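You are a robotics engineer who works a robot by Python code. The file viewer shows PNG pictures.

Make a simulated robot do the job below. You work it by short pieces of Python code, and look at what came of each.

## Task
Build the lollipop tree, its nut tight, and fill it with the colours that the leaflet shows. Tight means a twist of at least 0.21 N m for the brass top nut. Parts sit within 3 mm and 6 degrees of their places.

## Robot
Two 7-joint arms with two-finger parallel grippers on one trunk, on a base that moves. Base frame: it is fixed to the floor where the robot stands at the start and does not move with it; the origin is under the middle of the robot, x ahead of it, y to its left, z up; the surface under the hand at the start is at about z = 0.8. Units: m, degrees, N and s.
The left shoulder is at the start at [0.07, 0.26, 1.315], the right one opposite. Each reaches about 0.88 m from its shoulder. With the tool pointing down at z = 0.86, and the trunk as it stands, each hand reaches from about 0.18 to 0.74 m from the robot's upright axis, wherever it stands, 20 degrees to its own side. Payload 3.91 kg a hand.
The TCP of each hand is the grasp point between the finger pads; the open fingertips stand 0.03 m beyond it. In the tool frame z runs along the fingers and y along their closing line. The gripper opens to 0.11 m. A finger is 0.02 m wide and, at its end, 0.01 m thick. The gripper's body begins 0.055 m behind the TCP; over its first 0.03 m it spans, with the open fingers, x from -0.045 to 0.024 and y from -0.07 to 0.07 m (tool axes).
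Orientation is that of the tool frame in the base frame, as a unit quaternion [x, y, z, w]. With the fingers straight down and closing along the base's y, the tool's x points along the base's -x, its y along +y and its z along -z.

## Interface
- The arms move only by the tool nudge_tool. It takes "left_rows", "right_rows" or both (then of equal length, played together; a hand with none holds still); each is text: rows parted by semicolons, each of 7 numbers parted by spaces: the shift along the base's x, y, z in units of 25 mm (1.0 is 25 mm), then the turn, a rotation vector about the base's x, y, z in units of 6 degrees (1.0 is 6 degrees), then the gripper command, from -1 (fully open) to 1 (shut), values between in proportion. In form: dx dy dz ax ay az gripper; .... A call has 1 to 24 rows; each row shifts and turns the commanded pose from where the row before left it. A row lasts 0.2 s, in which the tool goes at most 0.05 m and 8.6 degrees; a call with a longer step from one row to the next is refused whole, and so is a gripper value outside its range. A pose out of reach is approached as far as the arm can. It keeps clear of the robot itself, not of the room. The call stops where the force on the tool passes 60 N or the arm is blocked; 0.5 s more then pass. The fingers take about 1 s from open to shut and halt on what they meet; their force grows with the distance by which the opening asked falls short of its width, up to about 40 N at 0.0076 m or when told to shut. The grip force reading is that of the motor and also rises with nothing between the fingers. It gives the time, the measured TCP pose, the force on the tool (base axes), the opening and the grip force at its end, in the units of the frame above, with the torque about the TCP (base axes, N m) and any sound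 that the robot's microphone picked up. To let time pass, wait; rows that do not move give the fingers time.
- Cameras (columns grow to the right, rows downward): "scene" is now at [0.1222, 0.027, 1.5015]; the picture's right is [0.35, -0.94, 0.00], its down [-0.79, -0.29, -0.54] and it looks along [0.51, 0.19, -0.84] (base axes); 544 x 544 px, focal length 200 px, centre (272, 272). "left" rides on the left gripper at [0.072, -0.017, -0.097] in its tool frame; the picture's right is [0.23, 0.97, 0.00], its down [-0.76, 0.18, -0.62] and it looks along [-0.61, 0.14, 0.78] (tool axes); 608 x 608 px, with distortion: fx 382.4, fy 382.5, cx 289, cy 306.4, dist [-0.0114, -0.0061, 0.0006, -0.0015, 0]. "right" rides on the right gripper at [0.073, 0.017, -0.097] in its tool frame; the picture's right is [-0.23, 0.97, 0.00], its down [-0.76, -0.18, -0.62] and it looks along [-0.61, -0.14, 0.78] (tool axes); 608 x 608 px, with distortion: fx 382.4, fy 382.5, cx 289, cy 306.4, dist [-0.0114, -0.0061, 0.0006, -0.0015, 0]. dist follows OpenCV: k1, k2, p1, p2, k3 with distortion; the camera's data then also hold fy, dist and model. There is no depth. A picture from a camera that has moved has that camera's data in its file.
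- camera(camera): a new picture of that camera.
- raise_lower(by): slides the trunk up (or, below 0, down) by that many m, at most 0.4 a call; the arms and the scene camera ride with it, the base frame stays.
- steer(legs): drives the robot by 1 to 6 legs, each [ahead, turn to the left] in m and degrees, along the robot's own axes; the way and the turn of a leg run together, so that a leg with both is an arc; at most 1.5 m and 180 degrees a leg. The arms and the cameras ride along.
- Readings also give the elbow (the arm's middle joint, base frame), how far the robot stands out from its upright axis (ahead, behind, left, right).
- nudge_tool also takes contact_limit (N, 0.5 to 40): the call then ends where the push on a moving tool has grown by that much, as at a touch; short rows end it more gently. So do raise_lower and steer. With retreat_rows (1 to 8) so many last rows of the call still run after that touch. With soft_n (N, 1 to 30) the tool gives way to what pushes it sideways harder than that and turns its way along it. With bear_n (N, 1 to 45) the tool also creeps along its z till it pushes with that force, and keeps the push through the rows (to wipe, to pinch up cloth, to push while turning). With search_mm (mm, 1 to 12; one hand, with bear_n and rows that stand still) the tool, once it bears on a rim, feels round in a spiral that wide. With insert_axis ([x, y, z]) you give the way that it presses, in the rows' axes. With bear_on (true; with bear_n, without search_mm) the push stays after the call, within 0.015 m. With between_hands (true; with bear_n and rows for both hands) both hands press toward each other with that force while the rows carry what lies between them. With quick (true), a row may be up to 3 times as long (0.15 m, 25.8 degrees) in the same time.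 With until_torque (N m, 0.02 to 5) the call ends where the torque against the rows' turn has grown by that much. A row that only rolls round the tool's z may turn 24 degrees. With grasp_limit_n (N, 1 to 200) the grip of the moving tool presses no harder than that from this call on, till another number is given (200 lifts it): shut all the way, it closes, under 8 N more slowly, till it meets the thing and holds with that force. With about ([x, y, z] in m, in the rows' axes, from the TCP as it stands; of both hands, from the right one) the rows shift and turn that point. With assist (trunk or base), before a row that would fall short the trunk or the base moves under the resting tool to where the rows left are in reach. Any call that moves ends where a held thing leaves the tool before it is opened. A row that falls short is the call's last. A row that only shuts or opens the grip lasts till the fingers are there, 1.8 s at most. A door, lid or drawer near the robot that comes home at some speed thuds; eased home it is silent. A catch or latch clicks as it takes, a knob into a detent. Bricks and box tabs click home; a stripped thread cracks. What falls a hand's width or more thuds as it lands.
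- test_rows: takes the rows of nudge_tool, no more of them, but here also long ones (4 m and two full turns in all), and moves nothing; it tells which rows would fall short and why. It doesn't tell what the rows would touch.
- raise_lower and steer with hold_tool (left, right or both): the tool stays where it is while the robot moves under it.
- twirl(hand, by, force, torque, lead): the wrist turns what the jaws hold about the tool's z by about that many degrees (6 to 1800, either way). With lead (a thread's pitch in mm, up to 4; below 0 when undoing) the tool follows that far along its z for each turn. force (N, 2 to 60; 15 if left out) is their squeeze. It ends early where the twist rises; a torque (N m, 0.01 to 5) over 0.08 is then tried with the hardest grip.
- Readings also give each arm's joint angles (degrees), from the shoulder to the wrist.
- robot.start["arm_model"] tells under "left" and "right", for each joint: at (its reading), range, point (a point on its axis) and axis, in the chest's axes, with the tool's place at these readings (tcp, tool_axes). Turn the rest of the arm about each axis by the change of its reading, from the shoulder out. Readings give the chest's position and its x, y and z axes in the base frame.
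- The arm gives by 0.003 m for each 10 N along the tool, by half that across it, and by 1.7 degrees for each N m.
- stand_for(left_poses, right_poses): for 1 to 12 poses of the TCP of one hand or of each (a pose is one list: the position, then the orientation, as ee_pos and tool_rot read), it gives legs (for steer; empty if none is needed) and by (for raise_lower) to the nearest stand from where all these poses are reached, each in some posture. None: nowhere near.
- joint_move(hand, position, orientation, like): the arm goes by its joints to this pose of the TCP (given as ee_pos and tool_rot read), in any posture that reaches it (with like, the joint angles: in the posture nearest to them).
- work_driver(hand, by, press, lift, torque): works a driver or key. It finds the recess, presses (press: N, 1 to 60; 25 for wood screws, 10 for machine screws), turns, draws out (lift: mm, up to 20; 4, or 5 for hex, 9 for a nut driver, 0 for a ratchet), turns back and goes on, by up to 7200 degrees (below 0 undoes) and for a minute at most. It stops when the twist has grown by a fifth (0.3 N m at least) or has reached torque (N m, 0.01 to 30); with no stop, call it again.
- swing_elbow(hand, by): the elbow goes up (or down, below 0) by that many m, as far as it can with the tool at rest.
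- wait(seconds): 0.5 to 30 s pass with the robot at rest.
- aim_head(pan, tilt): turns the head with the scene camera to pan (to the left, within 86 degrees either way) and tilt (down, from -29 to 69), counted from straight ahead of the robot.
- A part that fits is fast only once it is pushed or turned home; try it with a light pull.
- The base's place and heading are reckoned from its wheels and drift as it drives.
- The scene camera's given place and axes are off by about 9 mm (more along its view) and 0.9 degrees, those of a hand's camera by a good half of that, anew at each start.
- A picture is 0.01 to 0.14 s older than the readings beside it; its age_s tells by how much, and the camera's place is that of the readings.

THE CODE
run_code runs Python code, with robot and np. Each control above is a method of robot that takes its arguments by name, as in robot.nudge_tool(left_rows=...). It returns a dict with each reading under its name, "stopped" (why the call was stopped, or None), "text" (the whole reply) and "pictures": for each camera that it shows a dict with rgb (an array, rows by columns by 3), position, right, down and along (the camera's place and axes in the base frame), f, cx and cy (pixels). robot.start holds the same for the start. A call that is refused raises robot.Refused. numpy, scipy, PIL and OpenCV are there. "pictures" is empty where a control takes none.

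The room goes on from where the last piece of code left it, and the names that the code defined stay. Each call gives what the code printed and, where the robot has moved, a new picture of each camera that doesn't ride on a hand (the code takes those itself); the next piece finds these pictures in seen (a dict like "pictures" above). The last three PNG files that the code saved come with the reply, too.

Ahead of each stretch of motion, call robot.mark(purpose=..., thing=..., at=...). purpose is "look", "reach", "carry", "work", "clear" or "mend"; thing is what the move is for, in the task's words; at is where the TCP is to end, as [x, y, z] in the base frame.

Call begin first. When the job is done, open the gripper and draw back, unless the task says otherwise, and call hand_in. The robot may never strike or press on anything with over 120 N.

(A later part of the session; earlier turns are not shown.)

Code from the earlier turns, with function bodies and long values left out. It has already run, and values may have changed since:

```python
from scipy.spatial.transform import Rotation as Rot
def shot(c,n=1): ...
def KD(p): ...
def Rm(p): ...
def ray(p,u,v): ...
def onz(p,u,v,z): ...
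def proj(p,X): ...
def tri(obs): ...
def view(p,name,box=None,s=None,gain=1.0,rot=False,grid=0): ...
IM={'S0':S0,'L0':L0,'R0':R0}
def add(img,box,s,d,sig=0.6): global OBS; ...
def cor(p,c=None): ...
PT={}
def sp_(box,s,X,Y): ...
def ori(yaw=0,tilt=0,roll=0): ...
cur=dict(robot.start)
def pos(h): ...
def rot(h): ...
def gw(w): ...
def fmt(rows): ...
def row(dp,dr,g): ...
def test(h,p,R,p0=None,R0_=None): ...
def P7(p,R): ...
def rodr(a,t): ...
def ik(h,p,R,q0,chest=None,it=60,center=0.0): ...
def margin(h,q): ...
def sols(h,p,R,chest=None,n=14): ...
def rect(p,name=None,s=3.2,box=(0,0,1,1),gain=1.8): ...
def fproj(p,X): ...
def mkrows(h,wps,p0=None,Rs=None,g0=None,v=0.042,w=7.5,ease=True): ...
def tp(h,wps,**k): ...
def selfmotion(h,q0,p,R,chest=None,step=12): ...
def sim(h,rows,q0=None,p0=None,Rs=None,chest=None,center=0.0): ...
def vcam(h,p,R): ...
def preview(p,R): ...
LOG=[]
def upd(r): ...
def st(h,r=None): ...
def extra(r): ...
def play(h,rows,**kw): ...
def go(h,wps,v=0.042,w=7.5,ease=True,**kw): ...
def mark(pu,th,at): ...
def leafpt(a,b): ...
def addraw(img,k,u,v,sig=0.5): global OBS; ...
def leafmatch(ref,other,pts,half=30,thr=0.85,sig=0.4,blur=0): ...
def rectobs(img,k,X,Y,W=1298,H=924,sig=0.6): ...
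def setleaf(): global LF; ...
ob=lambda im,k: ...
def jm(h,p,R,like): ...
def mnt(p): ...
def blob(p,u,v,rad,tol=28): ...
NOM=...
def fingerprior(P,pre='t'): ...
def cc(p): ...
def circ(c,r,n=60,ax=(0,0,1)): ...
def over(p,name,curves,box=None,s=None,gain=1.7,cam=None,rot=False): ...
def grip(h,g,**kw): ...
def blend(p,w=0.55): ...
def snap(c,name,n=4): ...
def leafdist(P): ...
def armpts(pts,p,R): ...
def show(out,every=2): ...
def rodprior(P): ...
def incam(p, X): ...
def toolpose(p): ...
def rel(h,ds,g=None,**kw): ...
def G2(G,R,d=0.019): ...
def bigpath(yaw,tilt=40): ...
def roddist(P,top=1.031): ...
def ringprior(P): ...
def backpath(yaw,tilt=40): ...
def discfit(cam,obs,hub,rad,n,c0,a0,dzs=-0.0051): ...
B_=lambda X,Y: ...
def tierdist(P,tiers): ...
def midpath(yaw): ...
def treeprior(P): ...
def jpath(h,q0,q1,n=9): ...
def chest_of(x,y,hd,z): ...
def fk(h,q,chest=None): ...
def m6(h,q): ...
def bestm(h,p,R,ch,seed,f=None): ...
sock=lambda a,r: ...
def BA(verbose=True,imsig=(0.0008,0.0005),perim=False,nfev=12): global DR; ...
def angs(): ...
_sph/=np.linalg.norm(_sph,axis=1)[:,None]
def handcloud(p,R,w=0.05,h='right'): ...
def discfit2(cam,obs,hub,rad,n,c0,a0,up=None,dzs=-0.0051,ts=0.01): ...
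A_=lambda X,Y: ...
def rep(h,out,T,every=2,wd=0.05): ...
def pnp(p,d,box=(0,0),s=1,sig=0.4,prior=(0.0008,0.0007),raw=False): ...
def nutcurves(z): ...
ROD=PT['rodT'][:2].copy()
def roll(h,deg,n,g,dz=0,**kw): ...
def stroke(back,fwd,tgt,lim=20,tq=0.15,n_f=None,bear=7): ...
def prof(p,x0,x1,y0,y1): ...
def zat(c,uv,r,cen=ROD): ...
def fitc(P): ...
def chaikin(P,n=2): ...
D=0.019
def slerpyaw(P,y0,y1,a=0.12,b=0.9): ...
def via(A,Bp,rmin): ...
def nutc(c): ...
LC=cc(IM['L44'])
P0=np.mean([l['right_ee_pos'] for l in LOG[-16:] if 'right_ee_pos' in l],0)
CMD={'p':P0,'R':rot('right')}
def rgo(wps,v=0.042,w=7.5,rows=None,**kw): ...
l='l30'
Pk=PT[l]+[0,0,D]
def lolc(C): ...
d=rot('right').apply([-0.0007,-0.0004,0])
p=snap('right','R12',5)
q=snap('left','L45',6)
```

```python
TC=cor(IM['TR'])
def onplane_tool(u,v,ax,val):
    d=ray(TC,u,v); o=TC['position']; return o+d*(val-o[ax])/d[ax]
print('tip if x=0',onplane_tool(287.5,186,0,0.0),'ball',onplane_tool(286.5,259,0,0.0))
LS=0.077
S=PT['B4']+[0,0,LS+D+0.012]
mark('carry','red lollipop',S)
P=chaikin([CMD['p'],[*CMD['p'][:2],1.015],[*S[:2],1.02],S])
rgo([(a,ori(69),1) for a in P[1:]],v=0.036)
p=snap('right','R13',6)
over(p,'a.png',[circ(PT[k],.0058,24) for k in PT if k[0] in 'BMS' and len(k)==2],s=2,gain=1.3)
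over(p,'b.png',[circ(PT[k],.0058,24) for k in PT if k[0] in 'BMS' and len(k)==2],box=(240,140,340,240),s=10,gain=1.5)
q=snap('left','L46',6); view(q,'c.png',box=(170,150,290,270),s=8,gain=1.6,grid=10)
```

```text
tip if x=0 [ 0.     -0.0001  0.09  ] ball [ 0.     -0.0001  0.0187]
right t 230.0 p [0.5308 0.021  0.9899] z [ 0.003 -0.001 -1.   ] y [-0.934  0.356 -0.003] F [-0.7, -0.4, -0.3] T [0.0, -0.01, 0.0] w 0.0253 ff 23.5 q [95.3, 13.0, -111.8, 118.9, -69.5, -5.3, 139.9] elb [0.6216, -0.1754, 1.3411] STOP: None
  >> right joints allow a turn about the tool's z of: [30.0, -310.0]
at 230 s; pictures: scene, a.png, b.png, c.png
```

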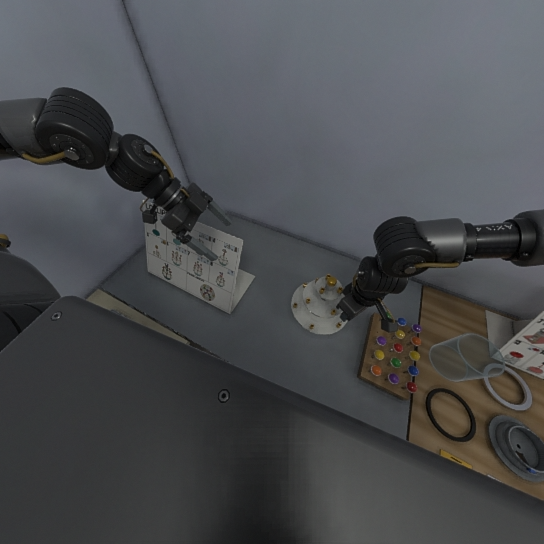

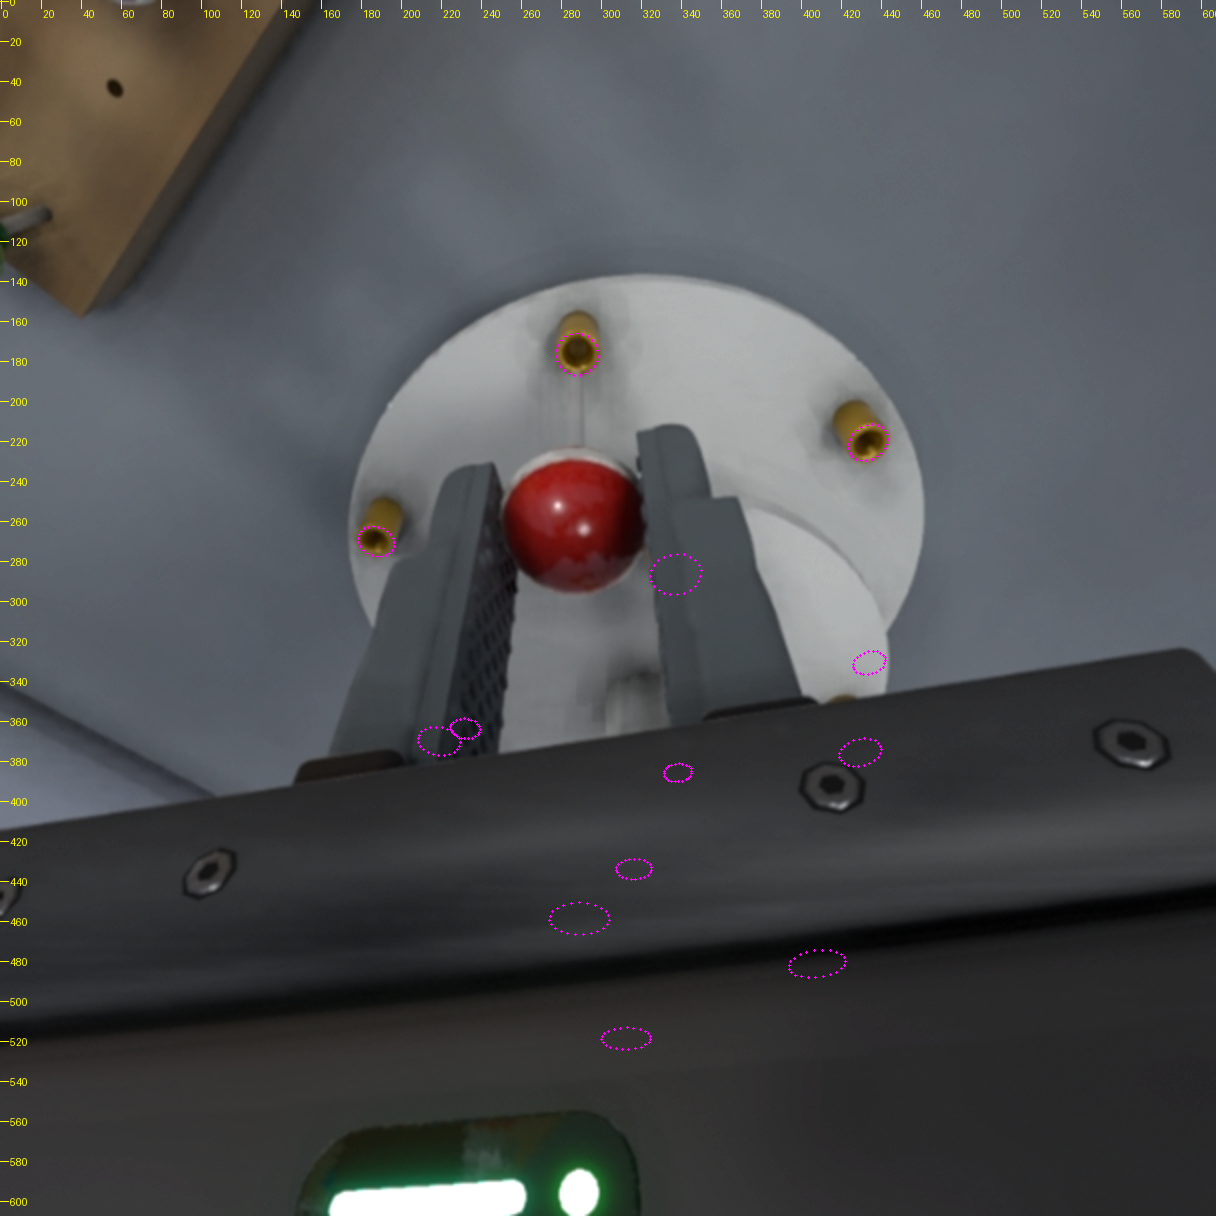

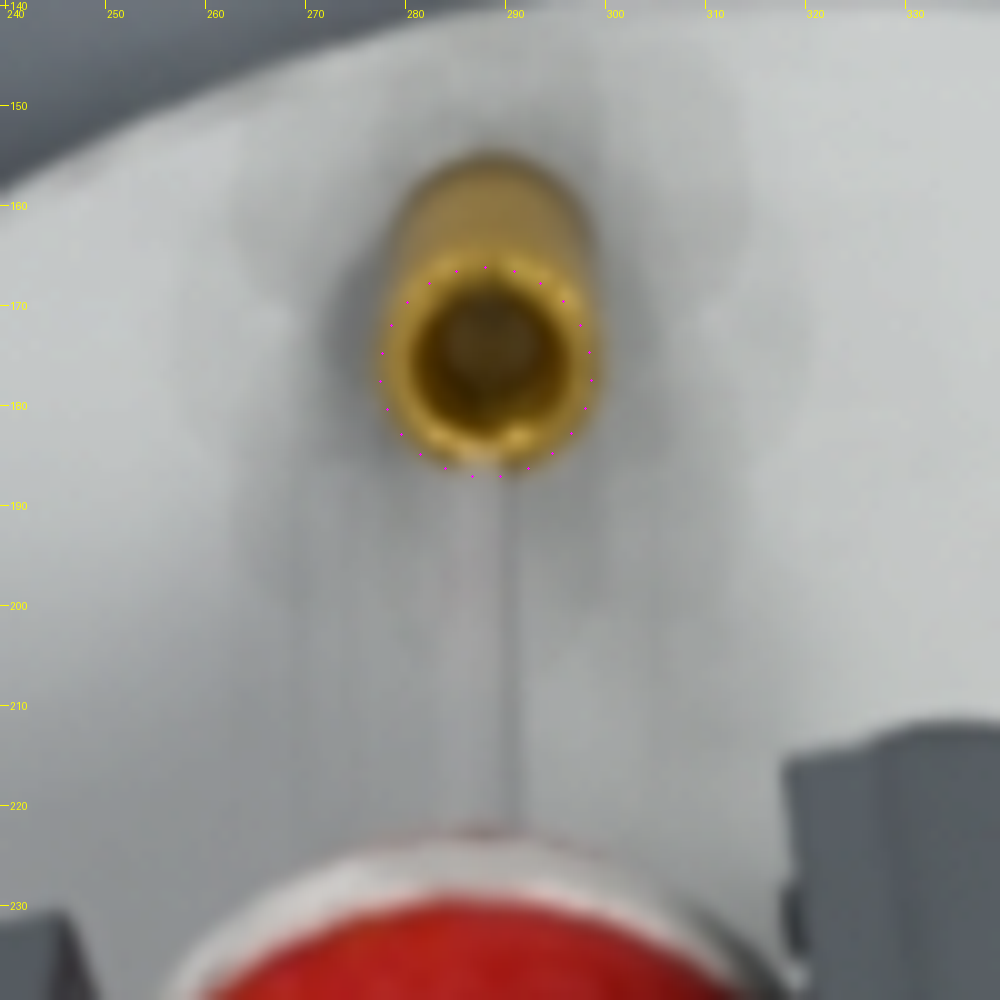

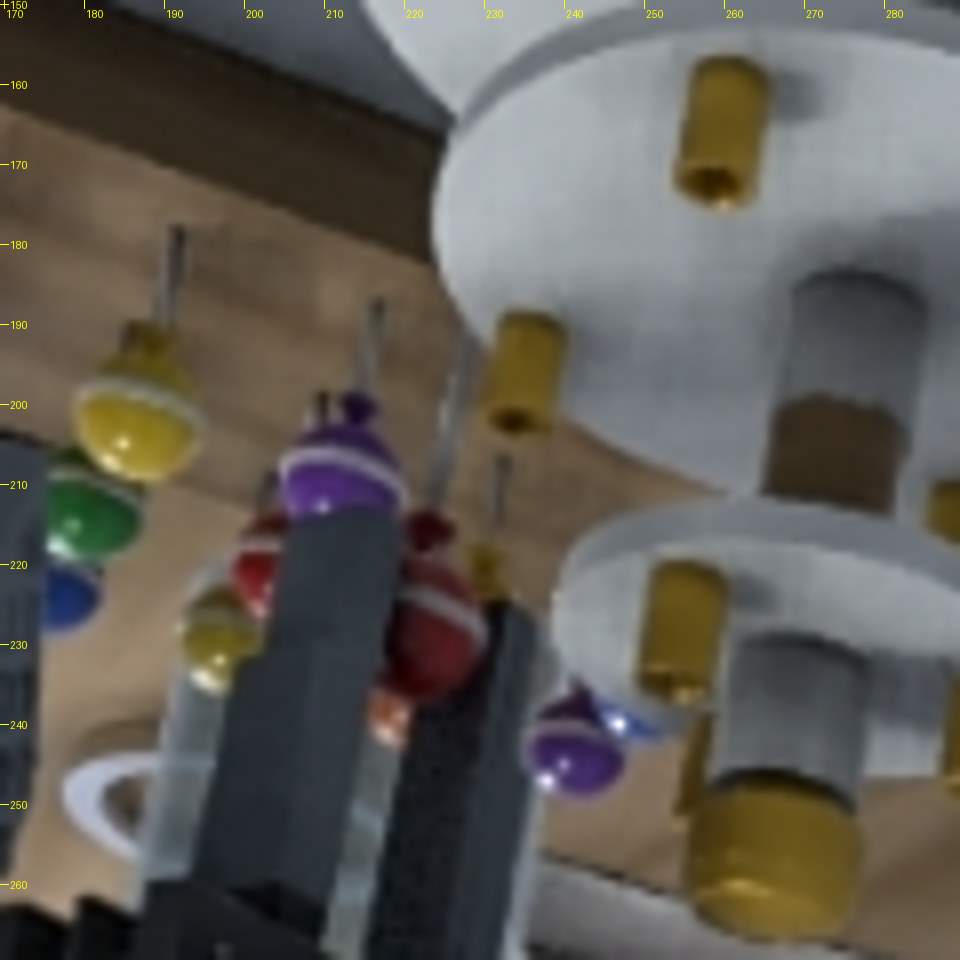

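```python
p=IM['R13']
pnp(p,{'B4':(288.4,175.7),'B3':(433.3,220.3),'B5':(187.2,269.2)},raw=True)
print('tcp',toolpose(p)[0].round(4),'cmd',CMD['p'].round(4),'socket in tool',incam(p,PT['B4']).round(4))
print('hole R12',onplane_tool(287.7,185,2,0.9289-0.833).round(4),'R11',onplane_tool(287.6,210.3,2,0.8985-0.833).round(4))
for z in(0.086,0.088,0.09): print('tip',onplane_tool(287.3,187.5,2,z).round(4))
# stick seen from the left camera
for u,v in((227.6,193),(223.8,212),(222.5,229)):
    d=ray(LC,u,v);o=LC['position']; X=toolpose(p)[0]; t=((X-o)[:2]@d[:2])/(d[:2]@d[:2]); print((o+t*d).round(4),incam(p,o+t*d).round(4))
```

```text
pnp shift [0.2 0.4 0.3] res {} n 3
tcp [0.5315 0.0208 0.9904] cmd [0.5322 0.0217 0.9904] socket in tool [-0.0011 -0.0002  0.108 ]
hole R12 [-0.0017 -0.0004  0.0959] R11 [-0.0022 -0.0004  0.0655]
tip [0.0007 0.     0.086 ]
tip [-0.     -0.0002  0.088 ]
tip [-0.0008 -0.0004  0.09  ]
[0.5327 0.0213 0.9157] [-0.001  -0.0009  0.0746]
[0.5327 0.0213 0.9468] [-0.0009 -0.0009  0.0436]
[0.5353 0.0224 0.9731] [-0.0029 -0.003   0.0173]
at 230 s; pictures: none, as the robot has not moved
```

```python
mark('carry','red lollipop',[*CMD['p'][:2],0.952])
r=rel('right',[[0,0,-0.005]]*9,1,contact_limit=5)
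p=snap('right','R14',6)
view(p,'a.png',box=(230,160,350,300),s=7,gain=1.5,grid=10)
q=snap('left','L47',6); view(q,'c.png',box=(170,150,290,270),s=8,gain=1.6,grid=10)
print(toolpose(p)[0])
```

```text
right t 232.2 p [0.5319 0.0222 0.9559] z [ 0.001 -0.002 -1.   ] y [-0.934  0.356 -0.002] F [0.2, 0.4, 0.7] T [0.01, 0.02, 0.01] w 0.0253 ff 22.8 q [91.1, 12.6, -113.6, 115.6, -68.5, -8.9, 137.1] elb [0.6213, -0.174, 1.312] STOP: stopped in row 9 (right hand): the force on the tool changed by as much as was asked; the commanded pose now lies on the row's line, as far along as the tool got
  >> right joints allow a turn about the tool's z of: [30.0, -310.0] | stopped in row 9 (right hand): the force on the tool changed by as much as was asked; the commanded pose now lies on the row's line, as far along as the tool got
[0.5316 0.0224 0.9558]
at 232 s; pictures: scene, a.png, c.png
```

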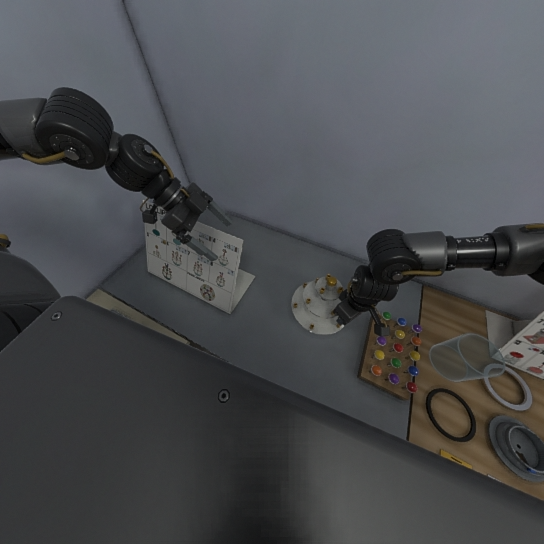

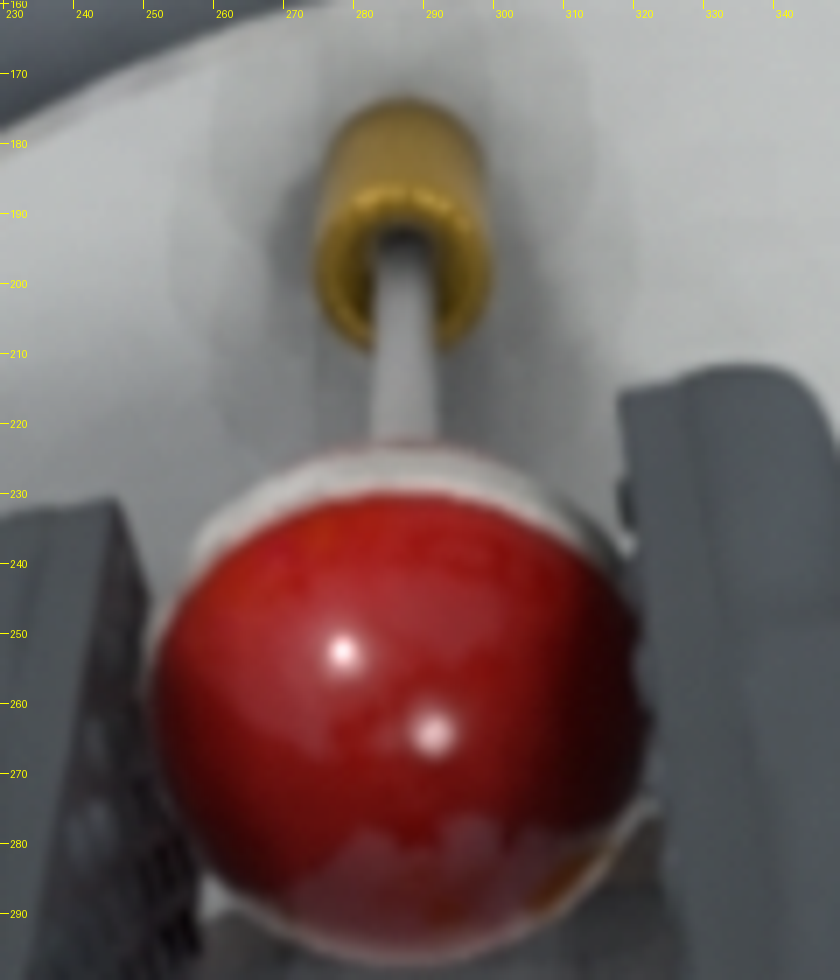

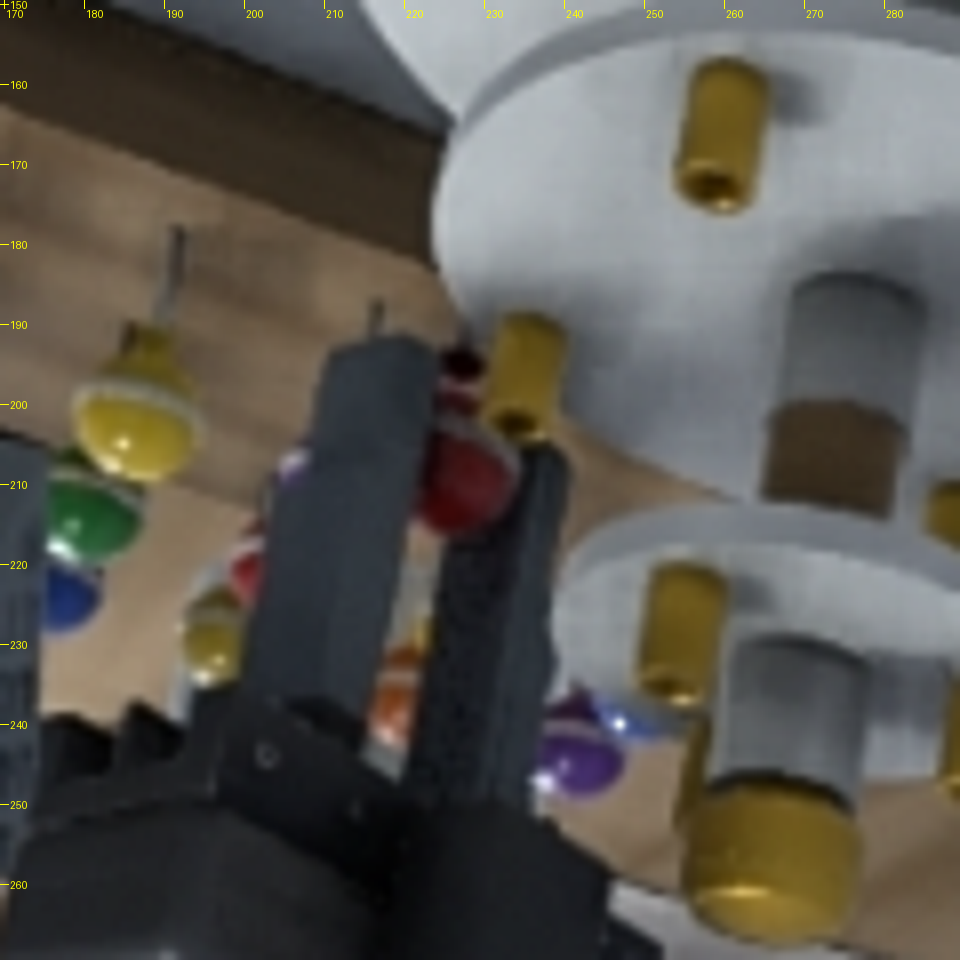

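```python
mark('work','red lollipop',[*CMD['p'][:2],0.954])
r=rel('right',[[0,0,-0.0011]]*3+[[0,0,0]]*2,1)
p=snap('right','R15',6)
view(p,'a.png',box=(230,160,350,300),s=7,gain=1.5,grid=10)
print(toolpose(p)[0]); print(r['text'].split('\n')[-3:], r.get('right_mean force'))
```

```text
right t 233.3 p [0.532  0.0219 0.9558] z [ 0.003 -0.001 -1.   ] y [-0.935  0.355 -0.003] F [-1.4, 0.0, 9.8] T [0.03, 0.07, -0.01] w 0.0253 ff 23.6 q [91.0, 12.7, -113.6, 115.6, -68.4, -9.0, 136.8] elb [0.6243, -0.1745, 1.3128] STOP: None
  >> right joints allow a turn about the tool's z of: [30.0, -310.0]
[0.5317 0.0221 0.9557]
['chest position: [0.1085, 0.0153, 1.3177]', 'chest axes: [[0.9653, 0.2612, 0.0006], [-0.2612, 0.9653, -0.0004], [-0.0007, 0.0002, 1.0]]', 'head pan, tilt: [20.4, 57.2]'] [-0.94, 0.2, 8.47]
at 233 s; pictures: scene, a.png
```

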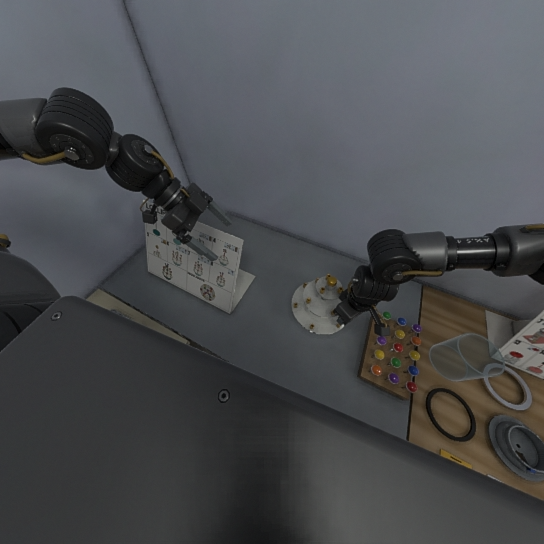

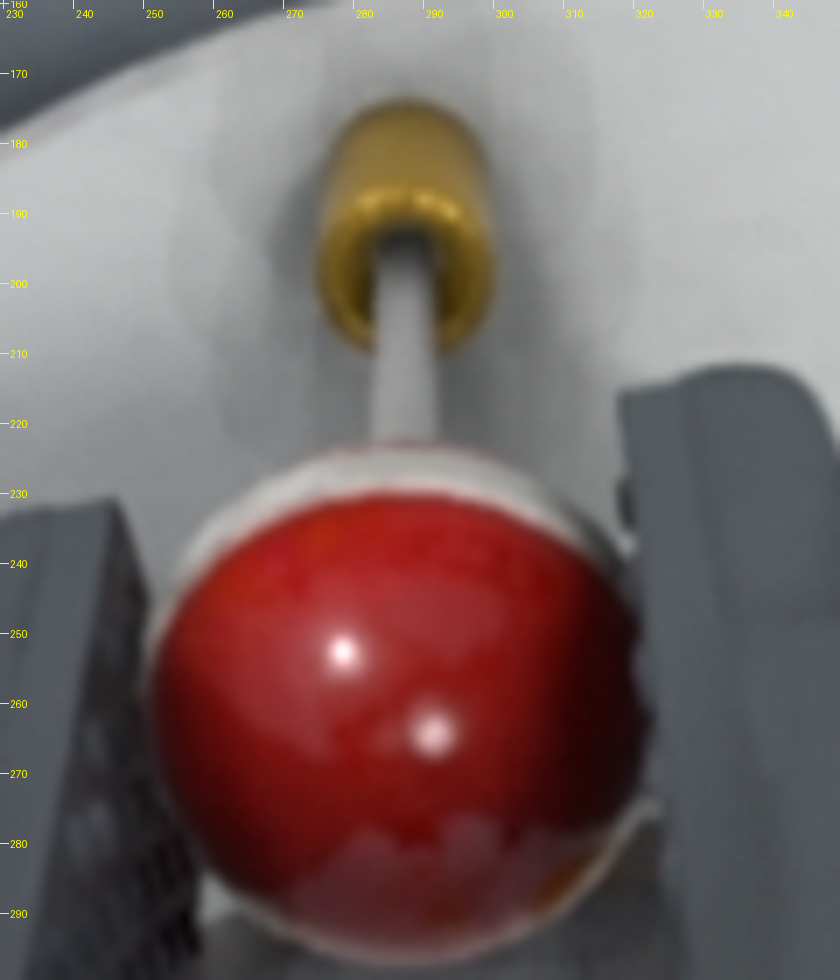

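```python
mark('work','red lollipop',[*CMD['p'][:2],0.957])
r=rel('right',[[0,0,0.0025],[0,0,0.0023],[0,0,0],[0,0,0]],1)
p=snap('right','R16',6)
view(p,'a.png',box=(230,160,350,300),s=7,gain=1.5,grid=10)
print(toolpose(p)[0]); print(r.get('right_mean force'))
```

```text
right t 234.3 p [0.5326 0.0207 0.959 ] z [ 0.001 -0.002 -1.   ] y [-0.934  0.356 -0.002] F [-0.8, 0.7, 0.5] T [0.03, 0.02, -0.01] w 0.0253 ff 23.7 q [91.2, 12.8, -113.4, 115.9, -68.6, -8.8, 137.1] elb [0.6244, -0.1734, 1.3149] STOP: None
  >> right joints allow a turn about the tool's z of: [30.0, -310.0]
[0.5323 0.0211 0.9585]
[-0.74, 0.52, -0.13]
at 234 s; pictures: scene, a.png
```

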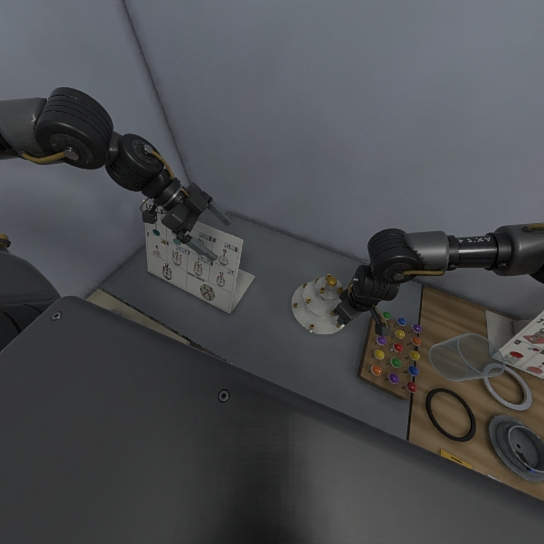

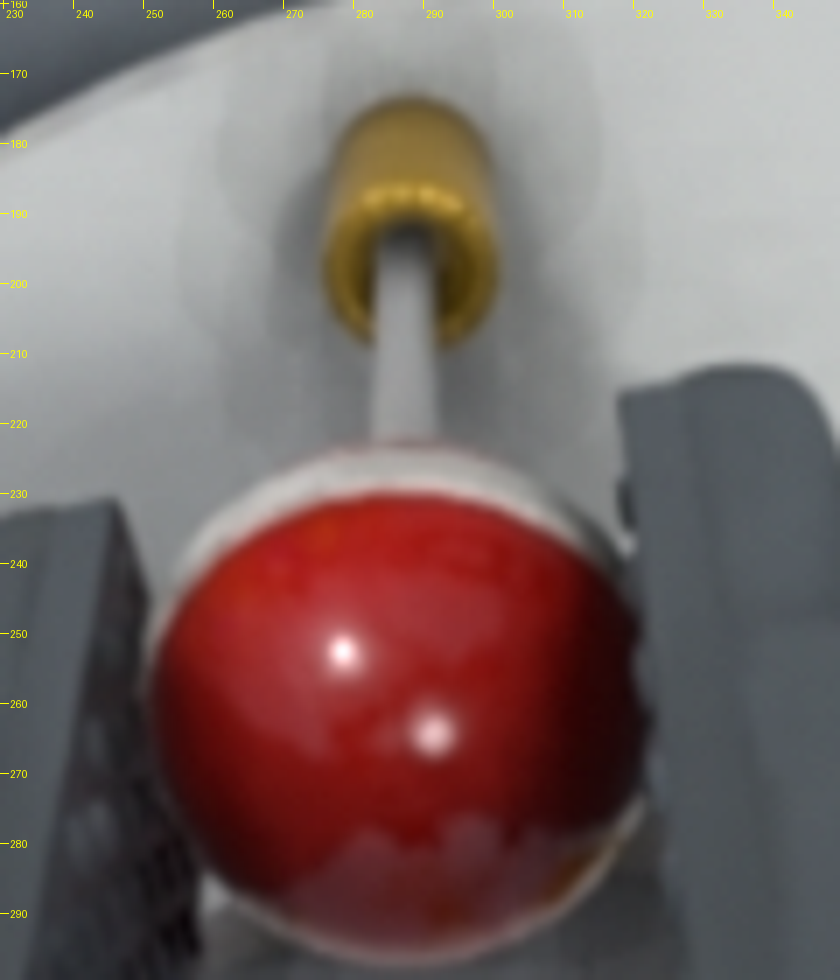

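```python
print('seat mouth in tool',onplane_tool(287.6,198.2,2,0.0734).round(4),onplane_tool(288.4,197.5,2,0.075).round(4))
print('finger tip, step',onplane_tool(330,211.5,0,0.01).round(4),onplane_tool(352,248,0,0.01).round(4),onplane_tool(368,248,0,0.01).round(4),onplane_tool(318,216,0,0.01).round(4),onplane_tool(349,222,0,0.01).round(4))
ZT=0.090; SEAT=0.0734; HEAD=0.0551; GAP=0.008
COL={'l02':'red','l21':'red','l30':'red','l10':'yellow','l22':'yellow','l31':'yellow','l00':'orange','l32':'orange','l11':'green','l40':'green','l01':'purple','l20':'purple','l42':'purple','l12':'blue','l41':'blue'}
INBLOCK=set(COL)-{'l30'}; PLACED={'B4':'l30'}
def fingercloud(w):
    pts=[[x,s*(w/2+d),z] for x in(-.01,-.005,0,.005,.01) for s in(1,-1) for z in np.r_[np.linspace(-.055,.012,12),np.linspace(.014,.03,5)] for d in((0,.005,0.01) if z>0.013 else (0,.008,0.016))]
    return np.array(pts)
BODY=np.array([[x,y,z] for x in np.linspace(-.045,.024,7) for y in np.linspace(-.07,.07,21) for z in(-.055,-.07,-.085)]+[[.06*np.cos(a),.06*np.sin(a),-.10] for a in np.linspace(0,6.28,16)])
BODY=np.vstack([BODY,NOM['right'][0]-0.012*NOM['right'][1][:,2]+0.033*_sph])
LOLLY=np.vstack([[[0,0,z] for z in np.linspace(.03,.091,14)],np.array([0,0,.018])+.0137*_sph])
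def cyl(P,c,r,z0,z1): return np.hypot(np.maximum(0,np.linalg.norm(P[:,:2]-c[:2],axis=1)-r),np.maximum(0,np.maximum(P[:,2]-z1,z0-P[:,2])))
def obst(P,skip=()):
    d={'pl0':cyl(P,ROD,.102,.857,.865),'pl1':cyl(P,ROD,.072,.922,.929),'pl2':cyl(P,ROD,.042,.987,.995),'nut':cyl(P,ROD,.014,.8,1.037),'jar':cyl(P,np.array([.668,-.333]),.06,.8,.925),'leaf':leafdist(P)}
    for k in PT:
        if k[0] in 'BMS' and len(k)==2 and k not in skip:
            d[k]=cyl(P,PT[k],.006,PT[k][2]-.018,PT[k][2])
            if k in PLACED: d['h'+k]=np.minimum(np.linalg.norm(P-PT[k]-[0,0,HEAD],axis=1)-.0137,cyl(P,PT[k],.002,PT[k][2],PT[k][2]+HEAD))
    for k in INBLOCK:
        if k not in skip: d[k]=np.linalg.norm(P-PT[k],axis=1)-.0135
    k=min(d,key=lambda k:d[k].min()); return d[k].min(),k
def flow(P,Y,G,vmax=0.045,wmax=8.0,ein=(.25,.55,.85),eout=(.75,.45,.2)):
    P=np.array(P); Y=np.array(Y,float); G=np.array(G,float)*np.ones(len(P))
    L=np.maximum(np.maximum(np.linalg.norm(np.diff(P,axis=0),axis=1)/vmax,abs(np.diff(Y))/wmax),1e-4); T=np.r_[0,np.cumsum(L)]
    n=max(0,int(np.ceil(T[-1]-sum(ein)-sum(eout)))); w=np.r_[ein,np.ones(n),eout]; ts=np.r_[0,np.cumsum(w)]/w.sum()*T[-1]
    PP=np.c_[[np.interp(ts,T,P[:,k]) for k in range(3)]].T; YY=np.interp(ts,T,Y); GG=np.interp(ts,T,G)
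    return [row(PP[i+1]-PP[i],np.radians([0,0,YY[i+1]-YY[i]]),GG[i+1]) for i in range(len(w))]
def check(rows,p,y,held,skip,q0=None,w=0.037):
    out=sim('right',rows,q0=q0,p0=p,Rs=ori(y)); res=[]; C=np.vstack([fingercloud(0.0255 if held else w),BODY]+([LOLLY] if held else []))
    pp=np.array(p); RR=ori(y)
    for q,e,pts,p1,R1 in out:
        m=(9,'')
        for t in(.33,.67,1):
            Rt=Rot.from_rotvec((R1*RR.inv()).as_rotvec()*t)*RR; m=min(m,obst(pp+(p1-pp)*t+Rt.apply(C),skip))
        res.append('%s:%.0f'%(m[1],m[0]*1e3)); pp,RR=p1,R1
    Q=np.array([o[0] for o in out]); print(len(rows),'rows err %.4f'%max(o[1] for o in out),'q',Q[-1].round(0),'j2min %.0f'%Q[:,1].min(),' '.join(res)); return Q[-1]
def yawprof(P,y0,y1,z0,z1):
    """turn only between the first point z0 above the start and the last point z1 above the end"""
    P=np.array(P); d=np.r_[0,np.cumsum(np.linalg.norm(np.diff(P,axis=0),axis=1))]
    return y0+(y1-y0)*np.clip((d-z0)/max(1e-3,d[-1]-z1-z0),0,1)
def dens(P,ds=0.004):
    P=np.array(P); d=np.r_[0,np.cumsum(np.linalg.norm(np.diff(P,axis=0),axis=1))]; t=np.linspace(0,d[-1],int(d[-1]/ds)+2); return np.c_[[np.interp(t,d,P[:,k]) for k in range(3)]].T
def rounded(W,r=0.03):
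    W=[np.array(w,float) for w in W]; P=[W[0]]
    for i in range(1,len(W)-1):
        a,b,c=W[i-1],W[i],W[i+1]; ri=r[i-1] if np.ndim(r) else r
        la,lc=np.linalg.norm(a-b),np.linalg.norm(c-b); ra=min(ri,la*(.5 if i>1 else .9)); rc=min(max(ri,.05) if i==1 else ri,lc*(.5 if i<len(W)-2 else .9))
        if i==len(W)-2 and i>1: ra=min(max(ri,.05),la*.5)
        A=b+(a-b)*ra/la; C=b+(c-b)*rc/lc
        P+= [(1-t)**2*A+2*t*(1-t)*b+t*t*C for t in np.linspace(0,1,9)]
    return dens(P+[W[-1]])
def back_rows(p,y0,l,y1,zt,vias=(),turn0=0.06,g=None):
    Pk=PT[l]+[0,0,D]; zp=max(0.975,min(zt,0.975+0.5*(zt-0.975)))
    W=[p,[*p[:2],zt]]+[np.r_[v,zt] if len(v)==2 else v for v in vias]+[[*Pk[:2],zp],Pk]
    P=rounded(W,[0.022]+[0.06]*len(vias)+[0.03]); return flow(P,yawprof(P,y0,y1,turn0,0.05),gw(0.037) if g is None else g)
def carry_rows(p,y0,k,y1,zt,vias=(),turn1=0.04,z0=1.025):
    S=PT[k]+[0,0,ZT+GAP]
    W=[p,[*p[:2],max(z0,zt if not len(vias) else z0)]]+[np.r_[v,zt] if len(v)==2 else v for v in vias]+[[*S[:2],zt],S]
    P=rounded(W,[0.025]+[0.06]*len(vias)+[0.02]); return flow(P,yawprof(P,y0,y1,0.05,turn1),1)
seat=PT['B4']+[0,0,SEAT]
rb=back_rows(seat,69,'l31',129,1.01); q=check(rb,seat,69,False,('B4','l31'))
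Pk=PT['l31']+[0,0,D]; rc=carry_rows(Pk,129,'B5',129.5,1.025); q=check(rc,Pk,129,True,('B5','l31'),q0=q)
```

```text
seat mouth in tool [0.0003 0.0001 0.0734] [-0.0001  0.0004  0.075 ]
finger tip, step [0.01   0.0183 0.0288] [0.01   0.0227 0.0007] [ 0.01    0.0272 -0.0011] [0.01   0.0138 0.0272] [0.01   0.0239 0.0178]
13 rows err 0.0002 q [  88.   38. -123.  109.  -58.  -12.   44.] j2min 13 pl1:10 M2:17 M2:30 M2:54 pl1:73 l20:79 l20:74 l20:72 l21:60 l41:36 l41:11 l21:4 l21:2
11 rows err 0.0001 q [  96.   13. -115.   99.  -66.    2.   61.] j2min 13 l41:6 l41:9 l41:26 l41:33 l41:48 l40:51 l40:60 pl1:37 pl1:18 pl1:18 M3:17
at 234 s; pictures: none, as the robot has not moved
```

```python
def fingercloud(w):
    return np.array([[x,s*(w/2+d),z] for x in(-.01,-.005,0,.005,.01) for s in(1,-1) for z in np.r_[np.linspace(-.055,.002,11),np.linspace(.006,.03,7)] for d in((0,.005,0.0105) if z>0.003 else (0,.008,0.016))])
def yawof():
    y=np.degrees(np.arctan2(*(-CMD['R'].as_matrix()[:2,0])[::-1])); return y+360*round((CMD['y']-y)/360)
CMD['y']=69.
def trip(kprev,l,yp,k,ys,zb,vb,zc,vc,turn0=0.06,turn1=0.04,dry=False,p=None,y=None,q0=None):
    p=CMD['p'].copy() if p is None else p; y=yawof() if y is None else y; Pk=PT[l]+[0,0,D]
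    rb=back_rows(p,y,l,yp,zb,vb,turn0); rc=carry_rows(Pk,yp,k,ys,zc,vc,turn1)
    if dry:
        was=kprev in PLACED; PLACED.setdefault(kprev,'?')
        q=check(rb,p,y,False,(l,),q0=q0); q=check(rc,Pk,yp,True,(k,l),q0=q)
        if not was: del PLACED[kprev]
        return q
    mark('clear',COL[PLACED[kprev]]+' lollipop',p+[0,0,0.04])
    grip('right',gw(0.037))
    IM['rel'+kprev]=snap('right','tmp',3)
    mark('reach',COL[l]+' lollipop',Pk)
    r=rgo(None,rows=rb); CMD['y']=yp
    assert r['stopped'] is None and np.linalg.norm(pos('right')-Pk)<0.004,'reach'
    IM['pre'+l]=snap('right','tmp',3); IM['side'+kprev]=snap('left','tmp',4)
    r=grip('right',1)
    assert 0.024<cur['right_grip_width']<0.0275,'grip'
    IM['grip'+l]=snap('right','tmp',4); INBLOCK.discard(l); CMD['held']=l
    mark('carry',COL[l]+' lollipop',PT[k]+[0,0,SEAT])
    r=rgo(None,rows=rc); CMD['y']=ys
    assert r['stopped'] is None,'carry'
def lookat(k):
    p=snap('right','at'+k,6); c=cc(p); u,v=fproj(c,PT[k][None])[0]
    box=(int(u)-30,int(v)-30,int(u)+30,int(v)+50)
    view(p,'a.png',box=box,s=12,gain=1.5,grid=10); print('box',box,'pred socket',round(u,1),round(v,1),'in tool',incam(p,PT[k]).round(4))
    view(p,'b.png',s=1,gain=1.3)
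mark('carry','red lollipop',seat)
rel('right',[[0,0,-0.0021]],1); CMD['p'][2]=0.9553
trip('B4','l31',129,'B5',129.5,1.01,(),1.025,())
lookat('B5')
view(IM['gripl31'],'c.png',box=(200,150,380,310),s=5,gain=1.3,grid=10)
```

```text
right t 234.8 p [0.5323 0.0223 0.9559] z [ 0.004 -0.002 -1.   ] y [-0.934  0.356 -0.004] F [0.2, -0.2, 0.1] T [0.02, 0.07, 0.01] w 0.0253 ff 23.3 q [91.0, 12.6, -113.5, 115.6, -68.6, -9.0, 137.0] elb [0.6204, -0.1747, 1.3121] STOP: None
  >> right joints allow a turn about the tool's z of: [30.0, -310.0]
right t 235.6 p [0.5312 0.0215 0.9558] z [ 0.004 -0.002 -1.   ] y [-0.934  0.356 -0.004] F [-0.9, 0.8, 0.3] T [0.01, -0.01, -0.01] w 0.0364 ff 0.1 q [90.9, 12.6, -113.6, 115.7, -68.6, -9.1, 137.1] elb [0.6204, -0.1747, 1.3121] STOP: None
  >> right joints allow a turn about the tool's z of: [30.0, -310.0]
right t 238.6 p [ 0.6164 -0.1461  0.8991] z [-0.001 -0.002 -1.   ] y [-0.777 -0.629  0.002] F [0.2, 0.3, 0.4] T [-0.01, 0.01, -0.03] w 0.0364 ff 0.1 q [87.2, 38.6, -121.4, 108.7, -59.0, -12.0, 43.4] elb [0.6032, -0.3452, 1.2888] STOP: None
  >> right joints allow a turn about the tool's z of: [130.0, -220.0]
right t 239.6 p [ 0.616  -0.1465  0.9007] z [ 0. -0. -1.] y [-0.778 -0.628  0.   ] F [-0.5, -0.7, 0.6] T [-0.02, 0.04, 0.0] w 0.0256 ff 23.1 q [87.2, 38.8, -121.4, 109.0, -58.8, -12.4, 43.5] elb [0.6039, -0.3469, 1.2886] STOP: None
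  >> right joints allow a turn about the tool's z of: [130.0, -220.0]
right t 242.5 p [0.6198 0.036  0.9807] z [ 0.001  0.002 -1.   ] y [-0.774 -0.634 -0.002] F [0.9, -0.6, -0.2] T [-0.01, 0.0, 0.03] w 0.0256 ff 23.0 q [95.6, 13.4, -114.7, 99.3, -66.0, 1.7, 60.7] elb [0.6218, -0.1783, 1.3402] STOP: None
  >> right joints allow a turn about the tool's z of: [110.0, -240.0]
box (256, 150, 316, 230) pred socket 286.8 180.5 in tool [-0.0002 -0.0005  0.0985]
at 242 s; pictures: scene, a.png, b.png, c.png
```

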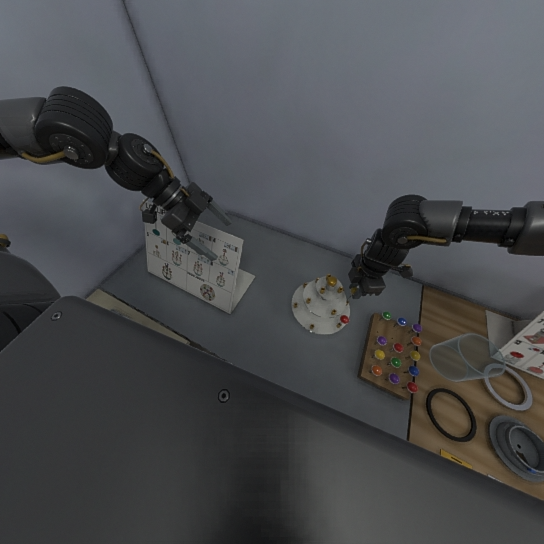

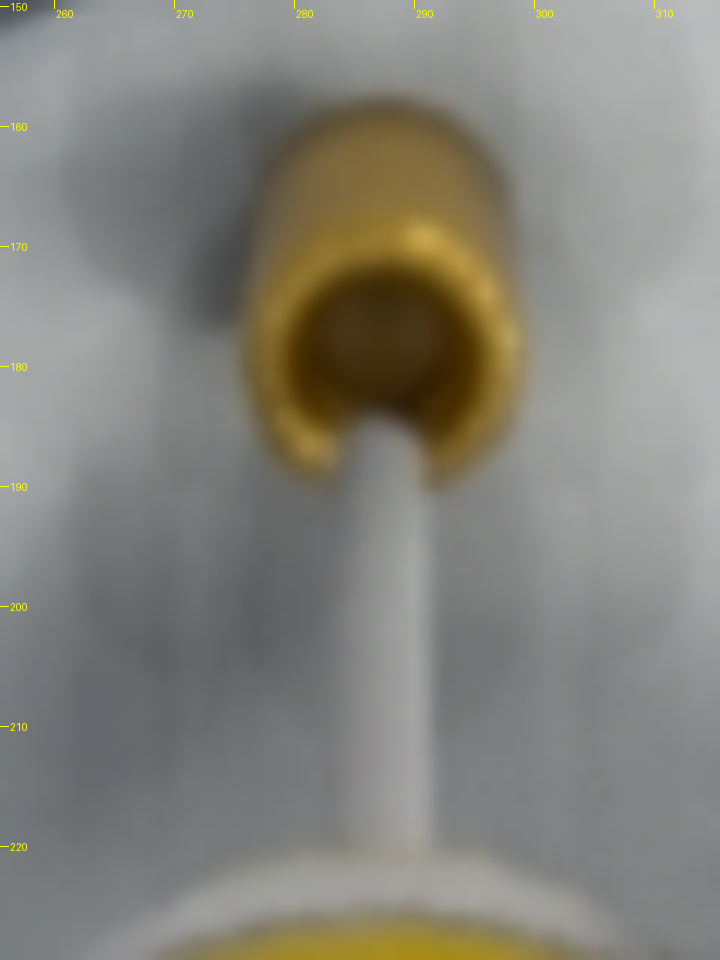

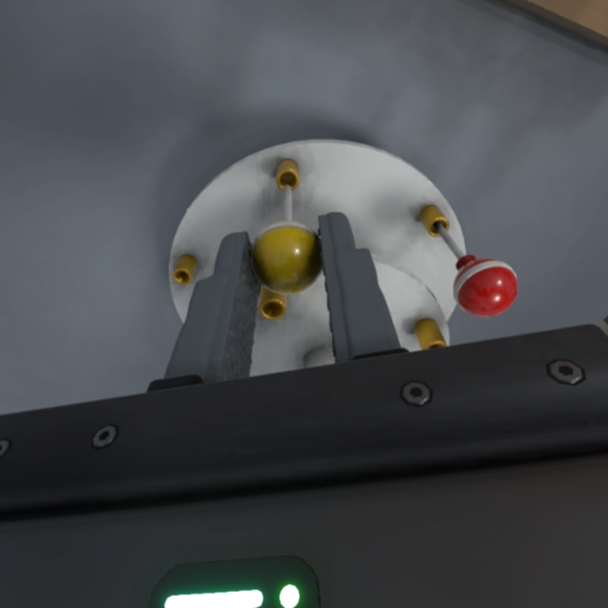

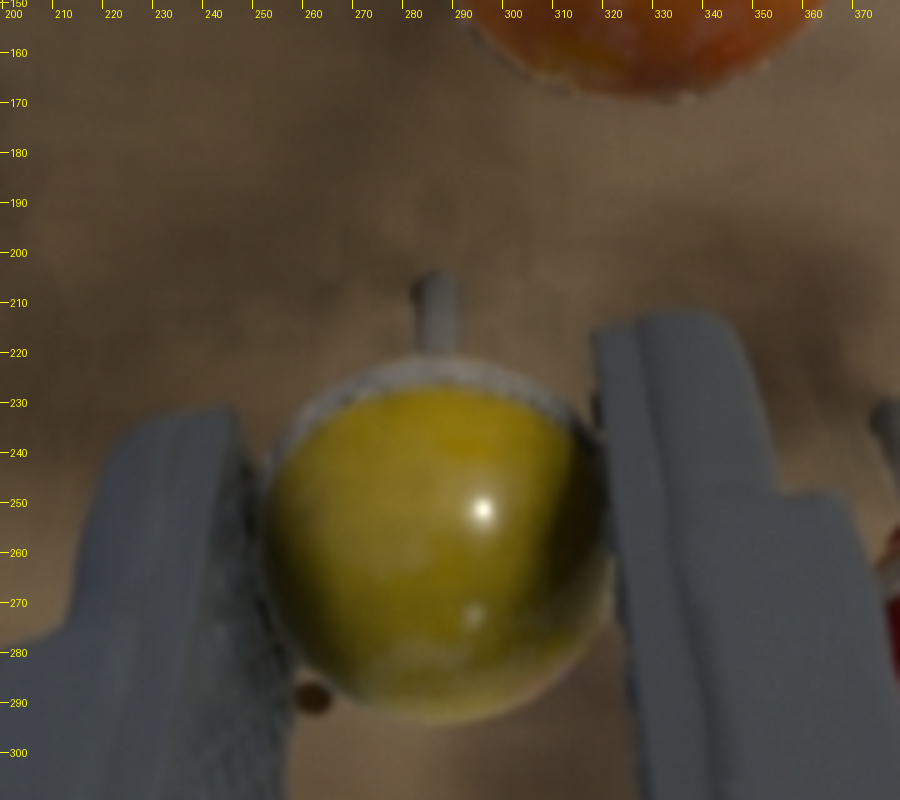

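```python
ZT=0.0888; SEAT=0.0741; GAP=0.009
def place(k,tip,sk):
    p=IM['at'+k]; zs=0.5*(incam(p,PT[k])[2]+CMD['p'][2]-PT[k][2])
    T=onplane_tool(tip[0],tip[1]+3.2,2,ZT); S=onplane_tool(sk[0],sk[1],2,zs); e=S-T
    d=CMD['R'].apply([e[0],e[1],0]); print('tip',T.round(4),'sock',S.round(4),'corr',d.round(4)); assert np.linalg.norm(d)<0.005
    dz=zs-SEAT+0.0012
    big=np.linalg.norm(d)>0.0015
    rows=[row([d[0],d[1],-0.002 if big else -0.004],np.zeros(3),1)]; rest=dz-(0.002 if big else 0.004)
    rows+=[row([0,0,-(rest-0.002)/4],np.zeros(3),1)]*4+[row([0,0,-0.002],np.zeros(3),1)]
    mark('carry',COL[CMD['held']]+' lollipop',CMD['p']+d-[0,0,dz])
    r=rgo(None,rows=rows,contact_limit=6)
    if r['stopped']: CMD['p'][2]=pos('right')[2]
    q=snap('right','in'+k,4); h=0.5*(incam(q,PT[k])[2]+pos('right')[2]-PT[k][2]); print('height over seat mm %.1f'%((h-SEAT)*1e3),'Fz',cur['right_contact_force'][2])
    ok=h-SEAT<0.0025
    if ok: PLACED[k]=CMD['held']
    view(q,'c.png',box=(230,160,350,300),s=5,gain=1.5,grid=10)
    return ok
ok=place('B5',(286.8,184.0),(287.4,179.5)); print(ok)
def pol(a,r): return sock(a,r)
q=trip('B5','l21',160,'B0',189.4,1.01,(),1.05,[pol(-25,.115)],dry=True)
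```

```text
tip [-0.0001 -0.0005  0.0888] sock [ 0.0004 -0.0001  0.0982] corr [ 0.     -0.0006 -0.    ]
right t 244.4 p [0.6205 0.0353 0.957 ] z [ 0.001  0.002 -1.   ] y [-0.774 -0.634 -0.002] F [0.7, -0.6, -0.1] T [-0.01, 0.01, 0.01] w 0.0256 ff 23.3 q [93.1, 13.2, -115.6, 97.5, -64.9, -0.1, 59.3] elb [0.621, -0.1788, 1.324] STOP: stopped in row 6 (right hand): the force on the tool changed by as much as was asked; the commanded pose now lies on the row's line, as far along as the tool got
  >> right joints allow a turn about the tool's z of: [110.0, -240.0] | stopped in row 6 (right hand): the force on the tool changed by as much as was asked; the commanded pose now lies on the row's line, as far along as the tool got
height over seat mm 1.3 Fz -0.1
True
11 rows err 0.0002 q [  88.   40. -124.  118.  -59.  -18.   19.] j2min 13 hB5:4 hB5:6 hB5:16 hB5:27 hB5:47 l20:74 l20:66 l22:35 l22:10 l22:5 l22:5
14 rows err 0.0001 q [  96.   -1. -119.   78.  -62.   12.   -4.] j2min -1 l22:9 l22:11 l22:28 l20:36 l20:46 l20:54 hB5:64 hB5:32 hB5:23 hB5:31 pl1:26 pl1:18 pl1:18 pl1:18
at 244 s; pictures: scene, c.png
```

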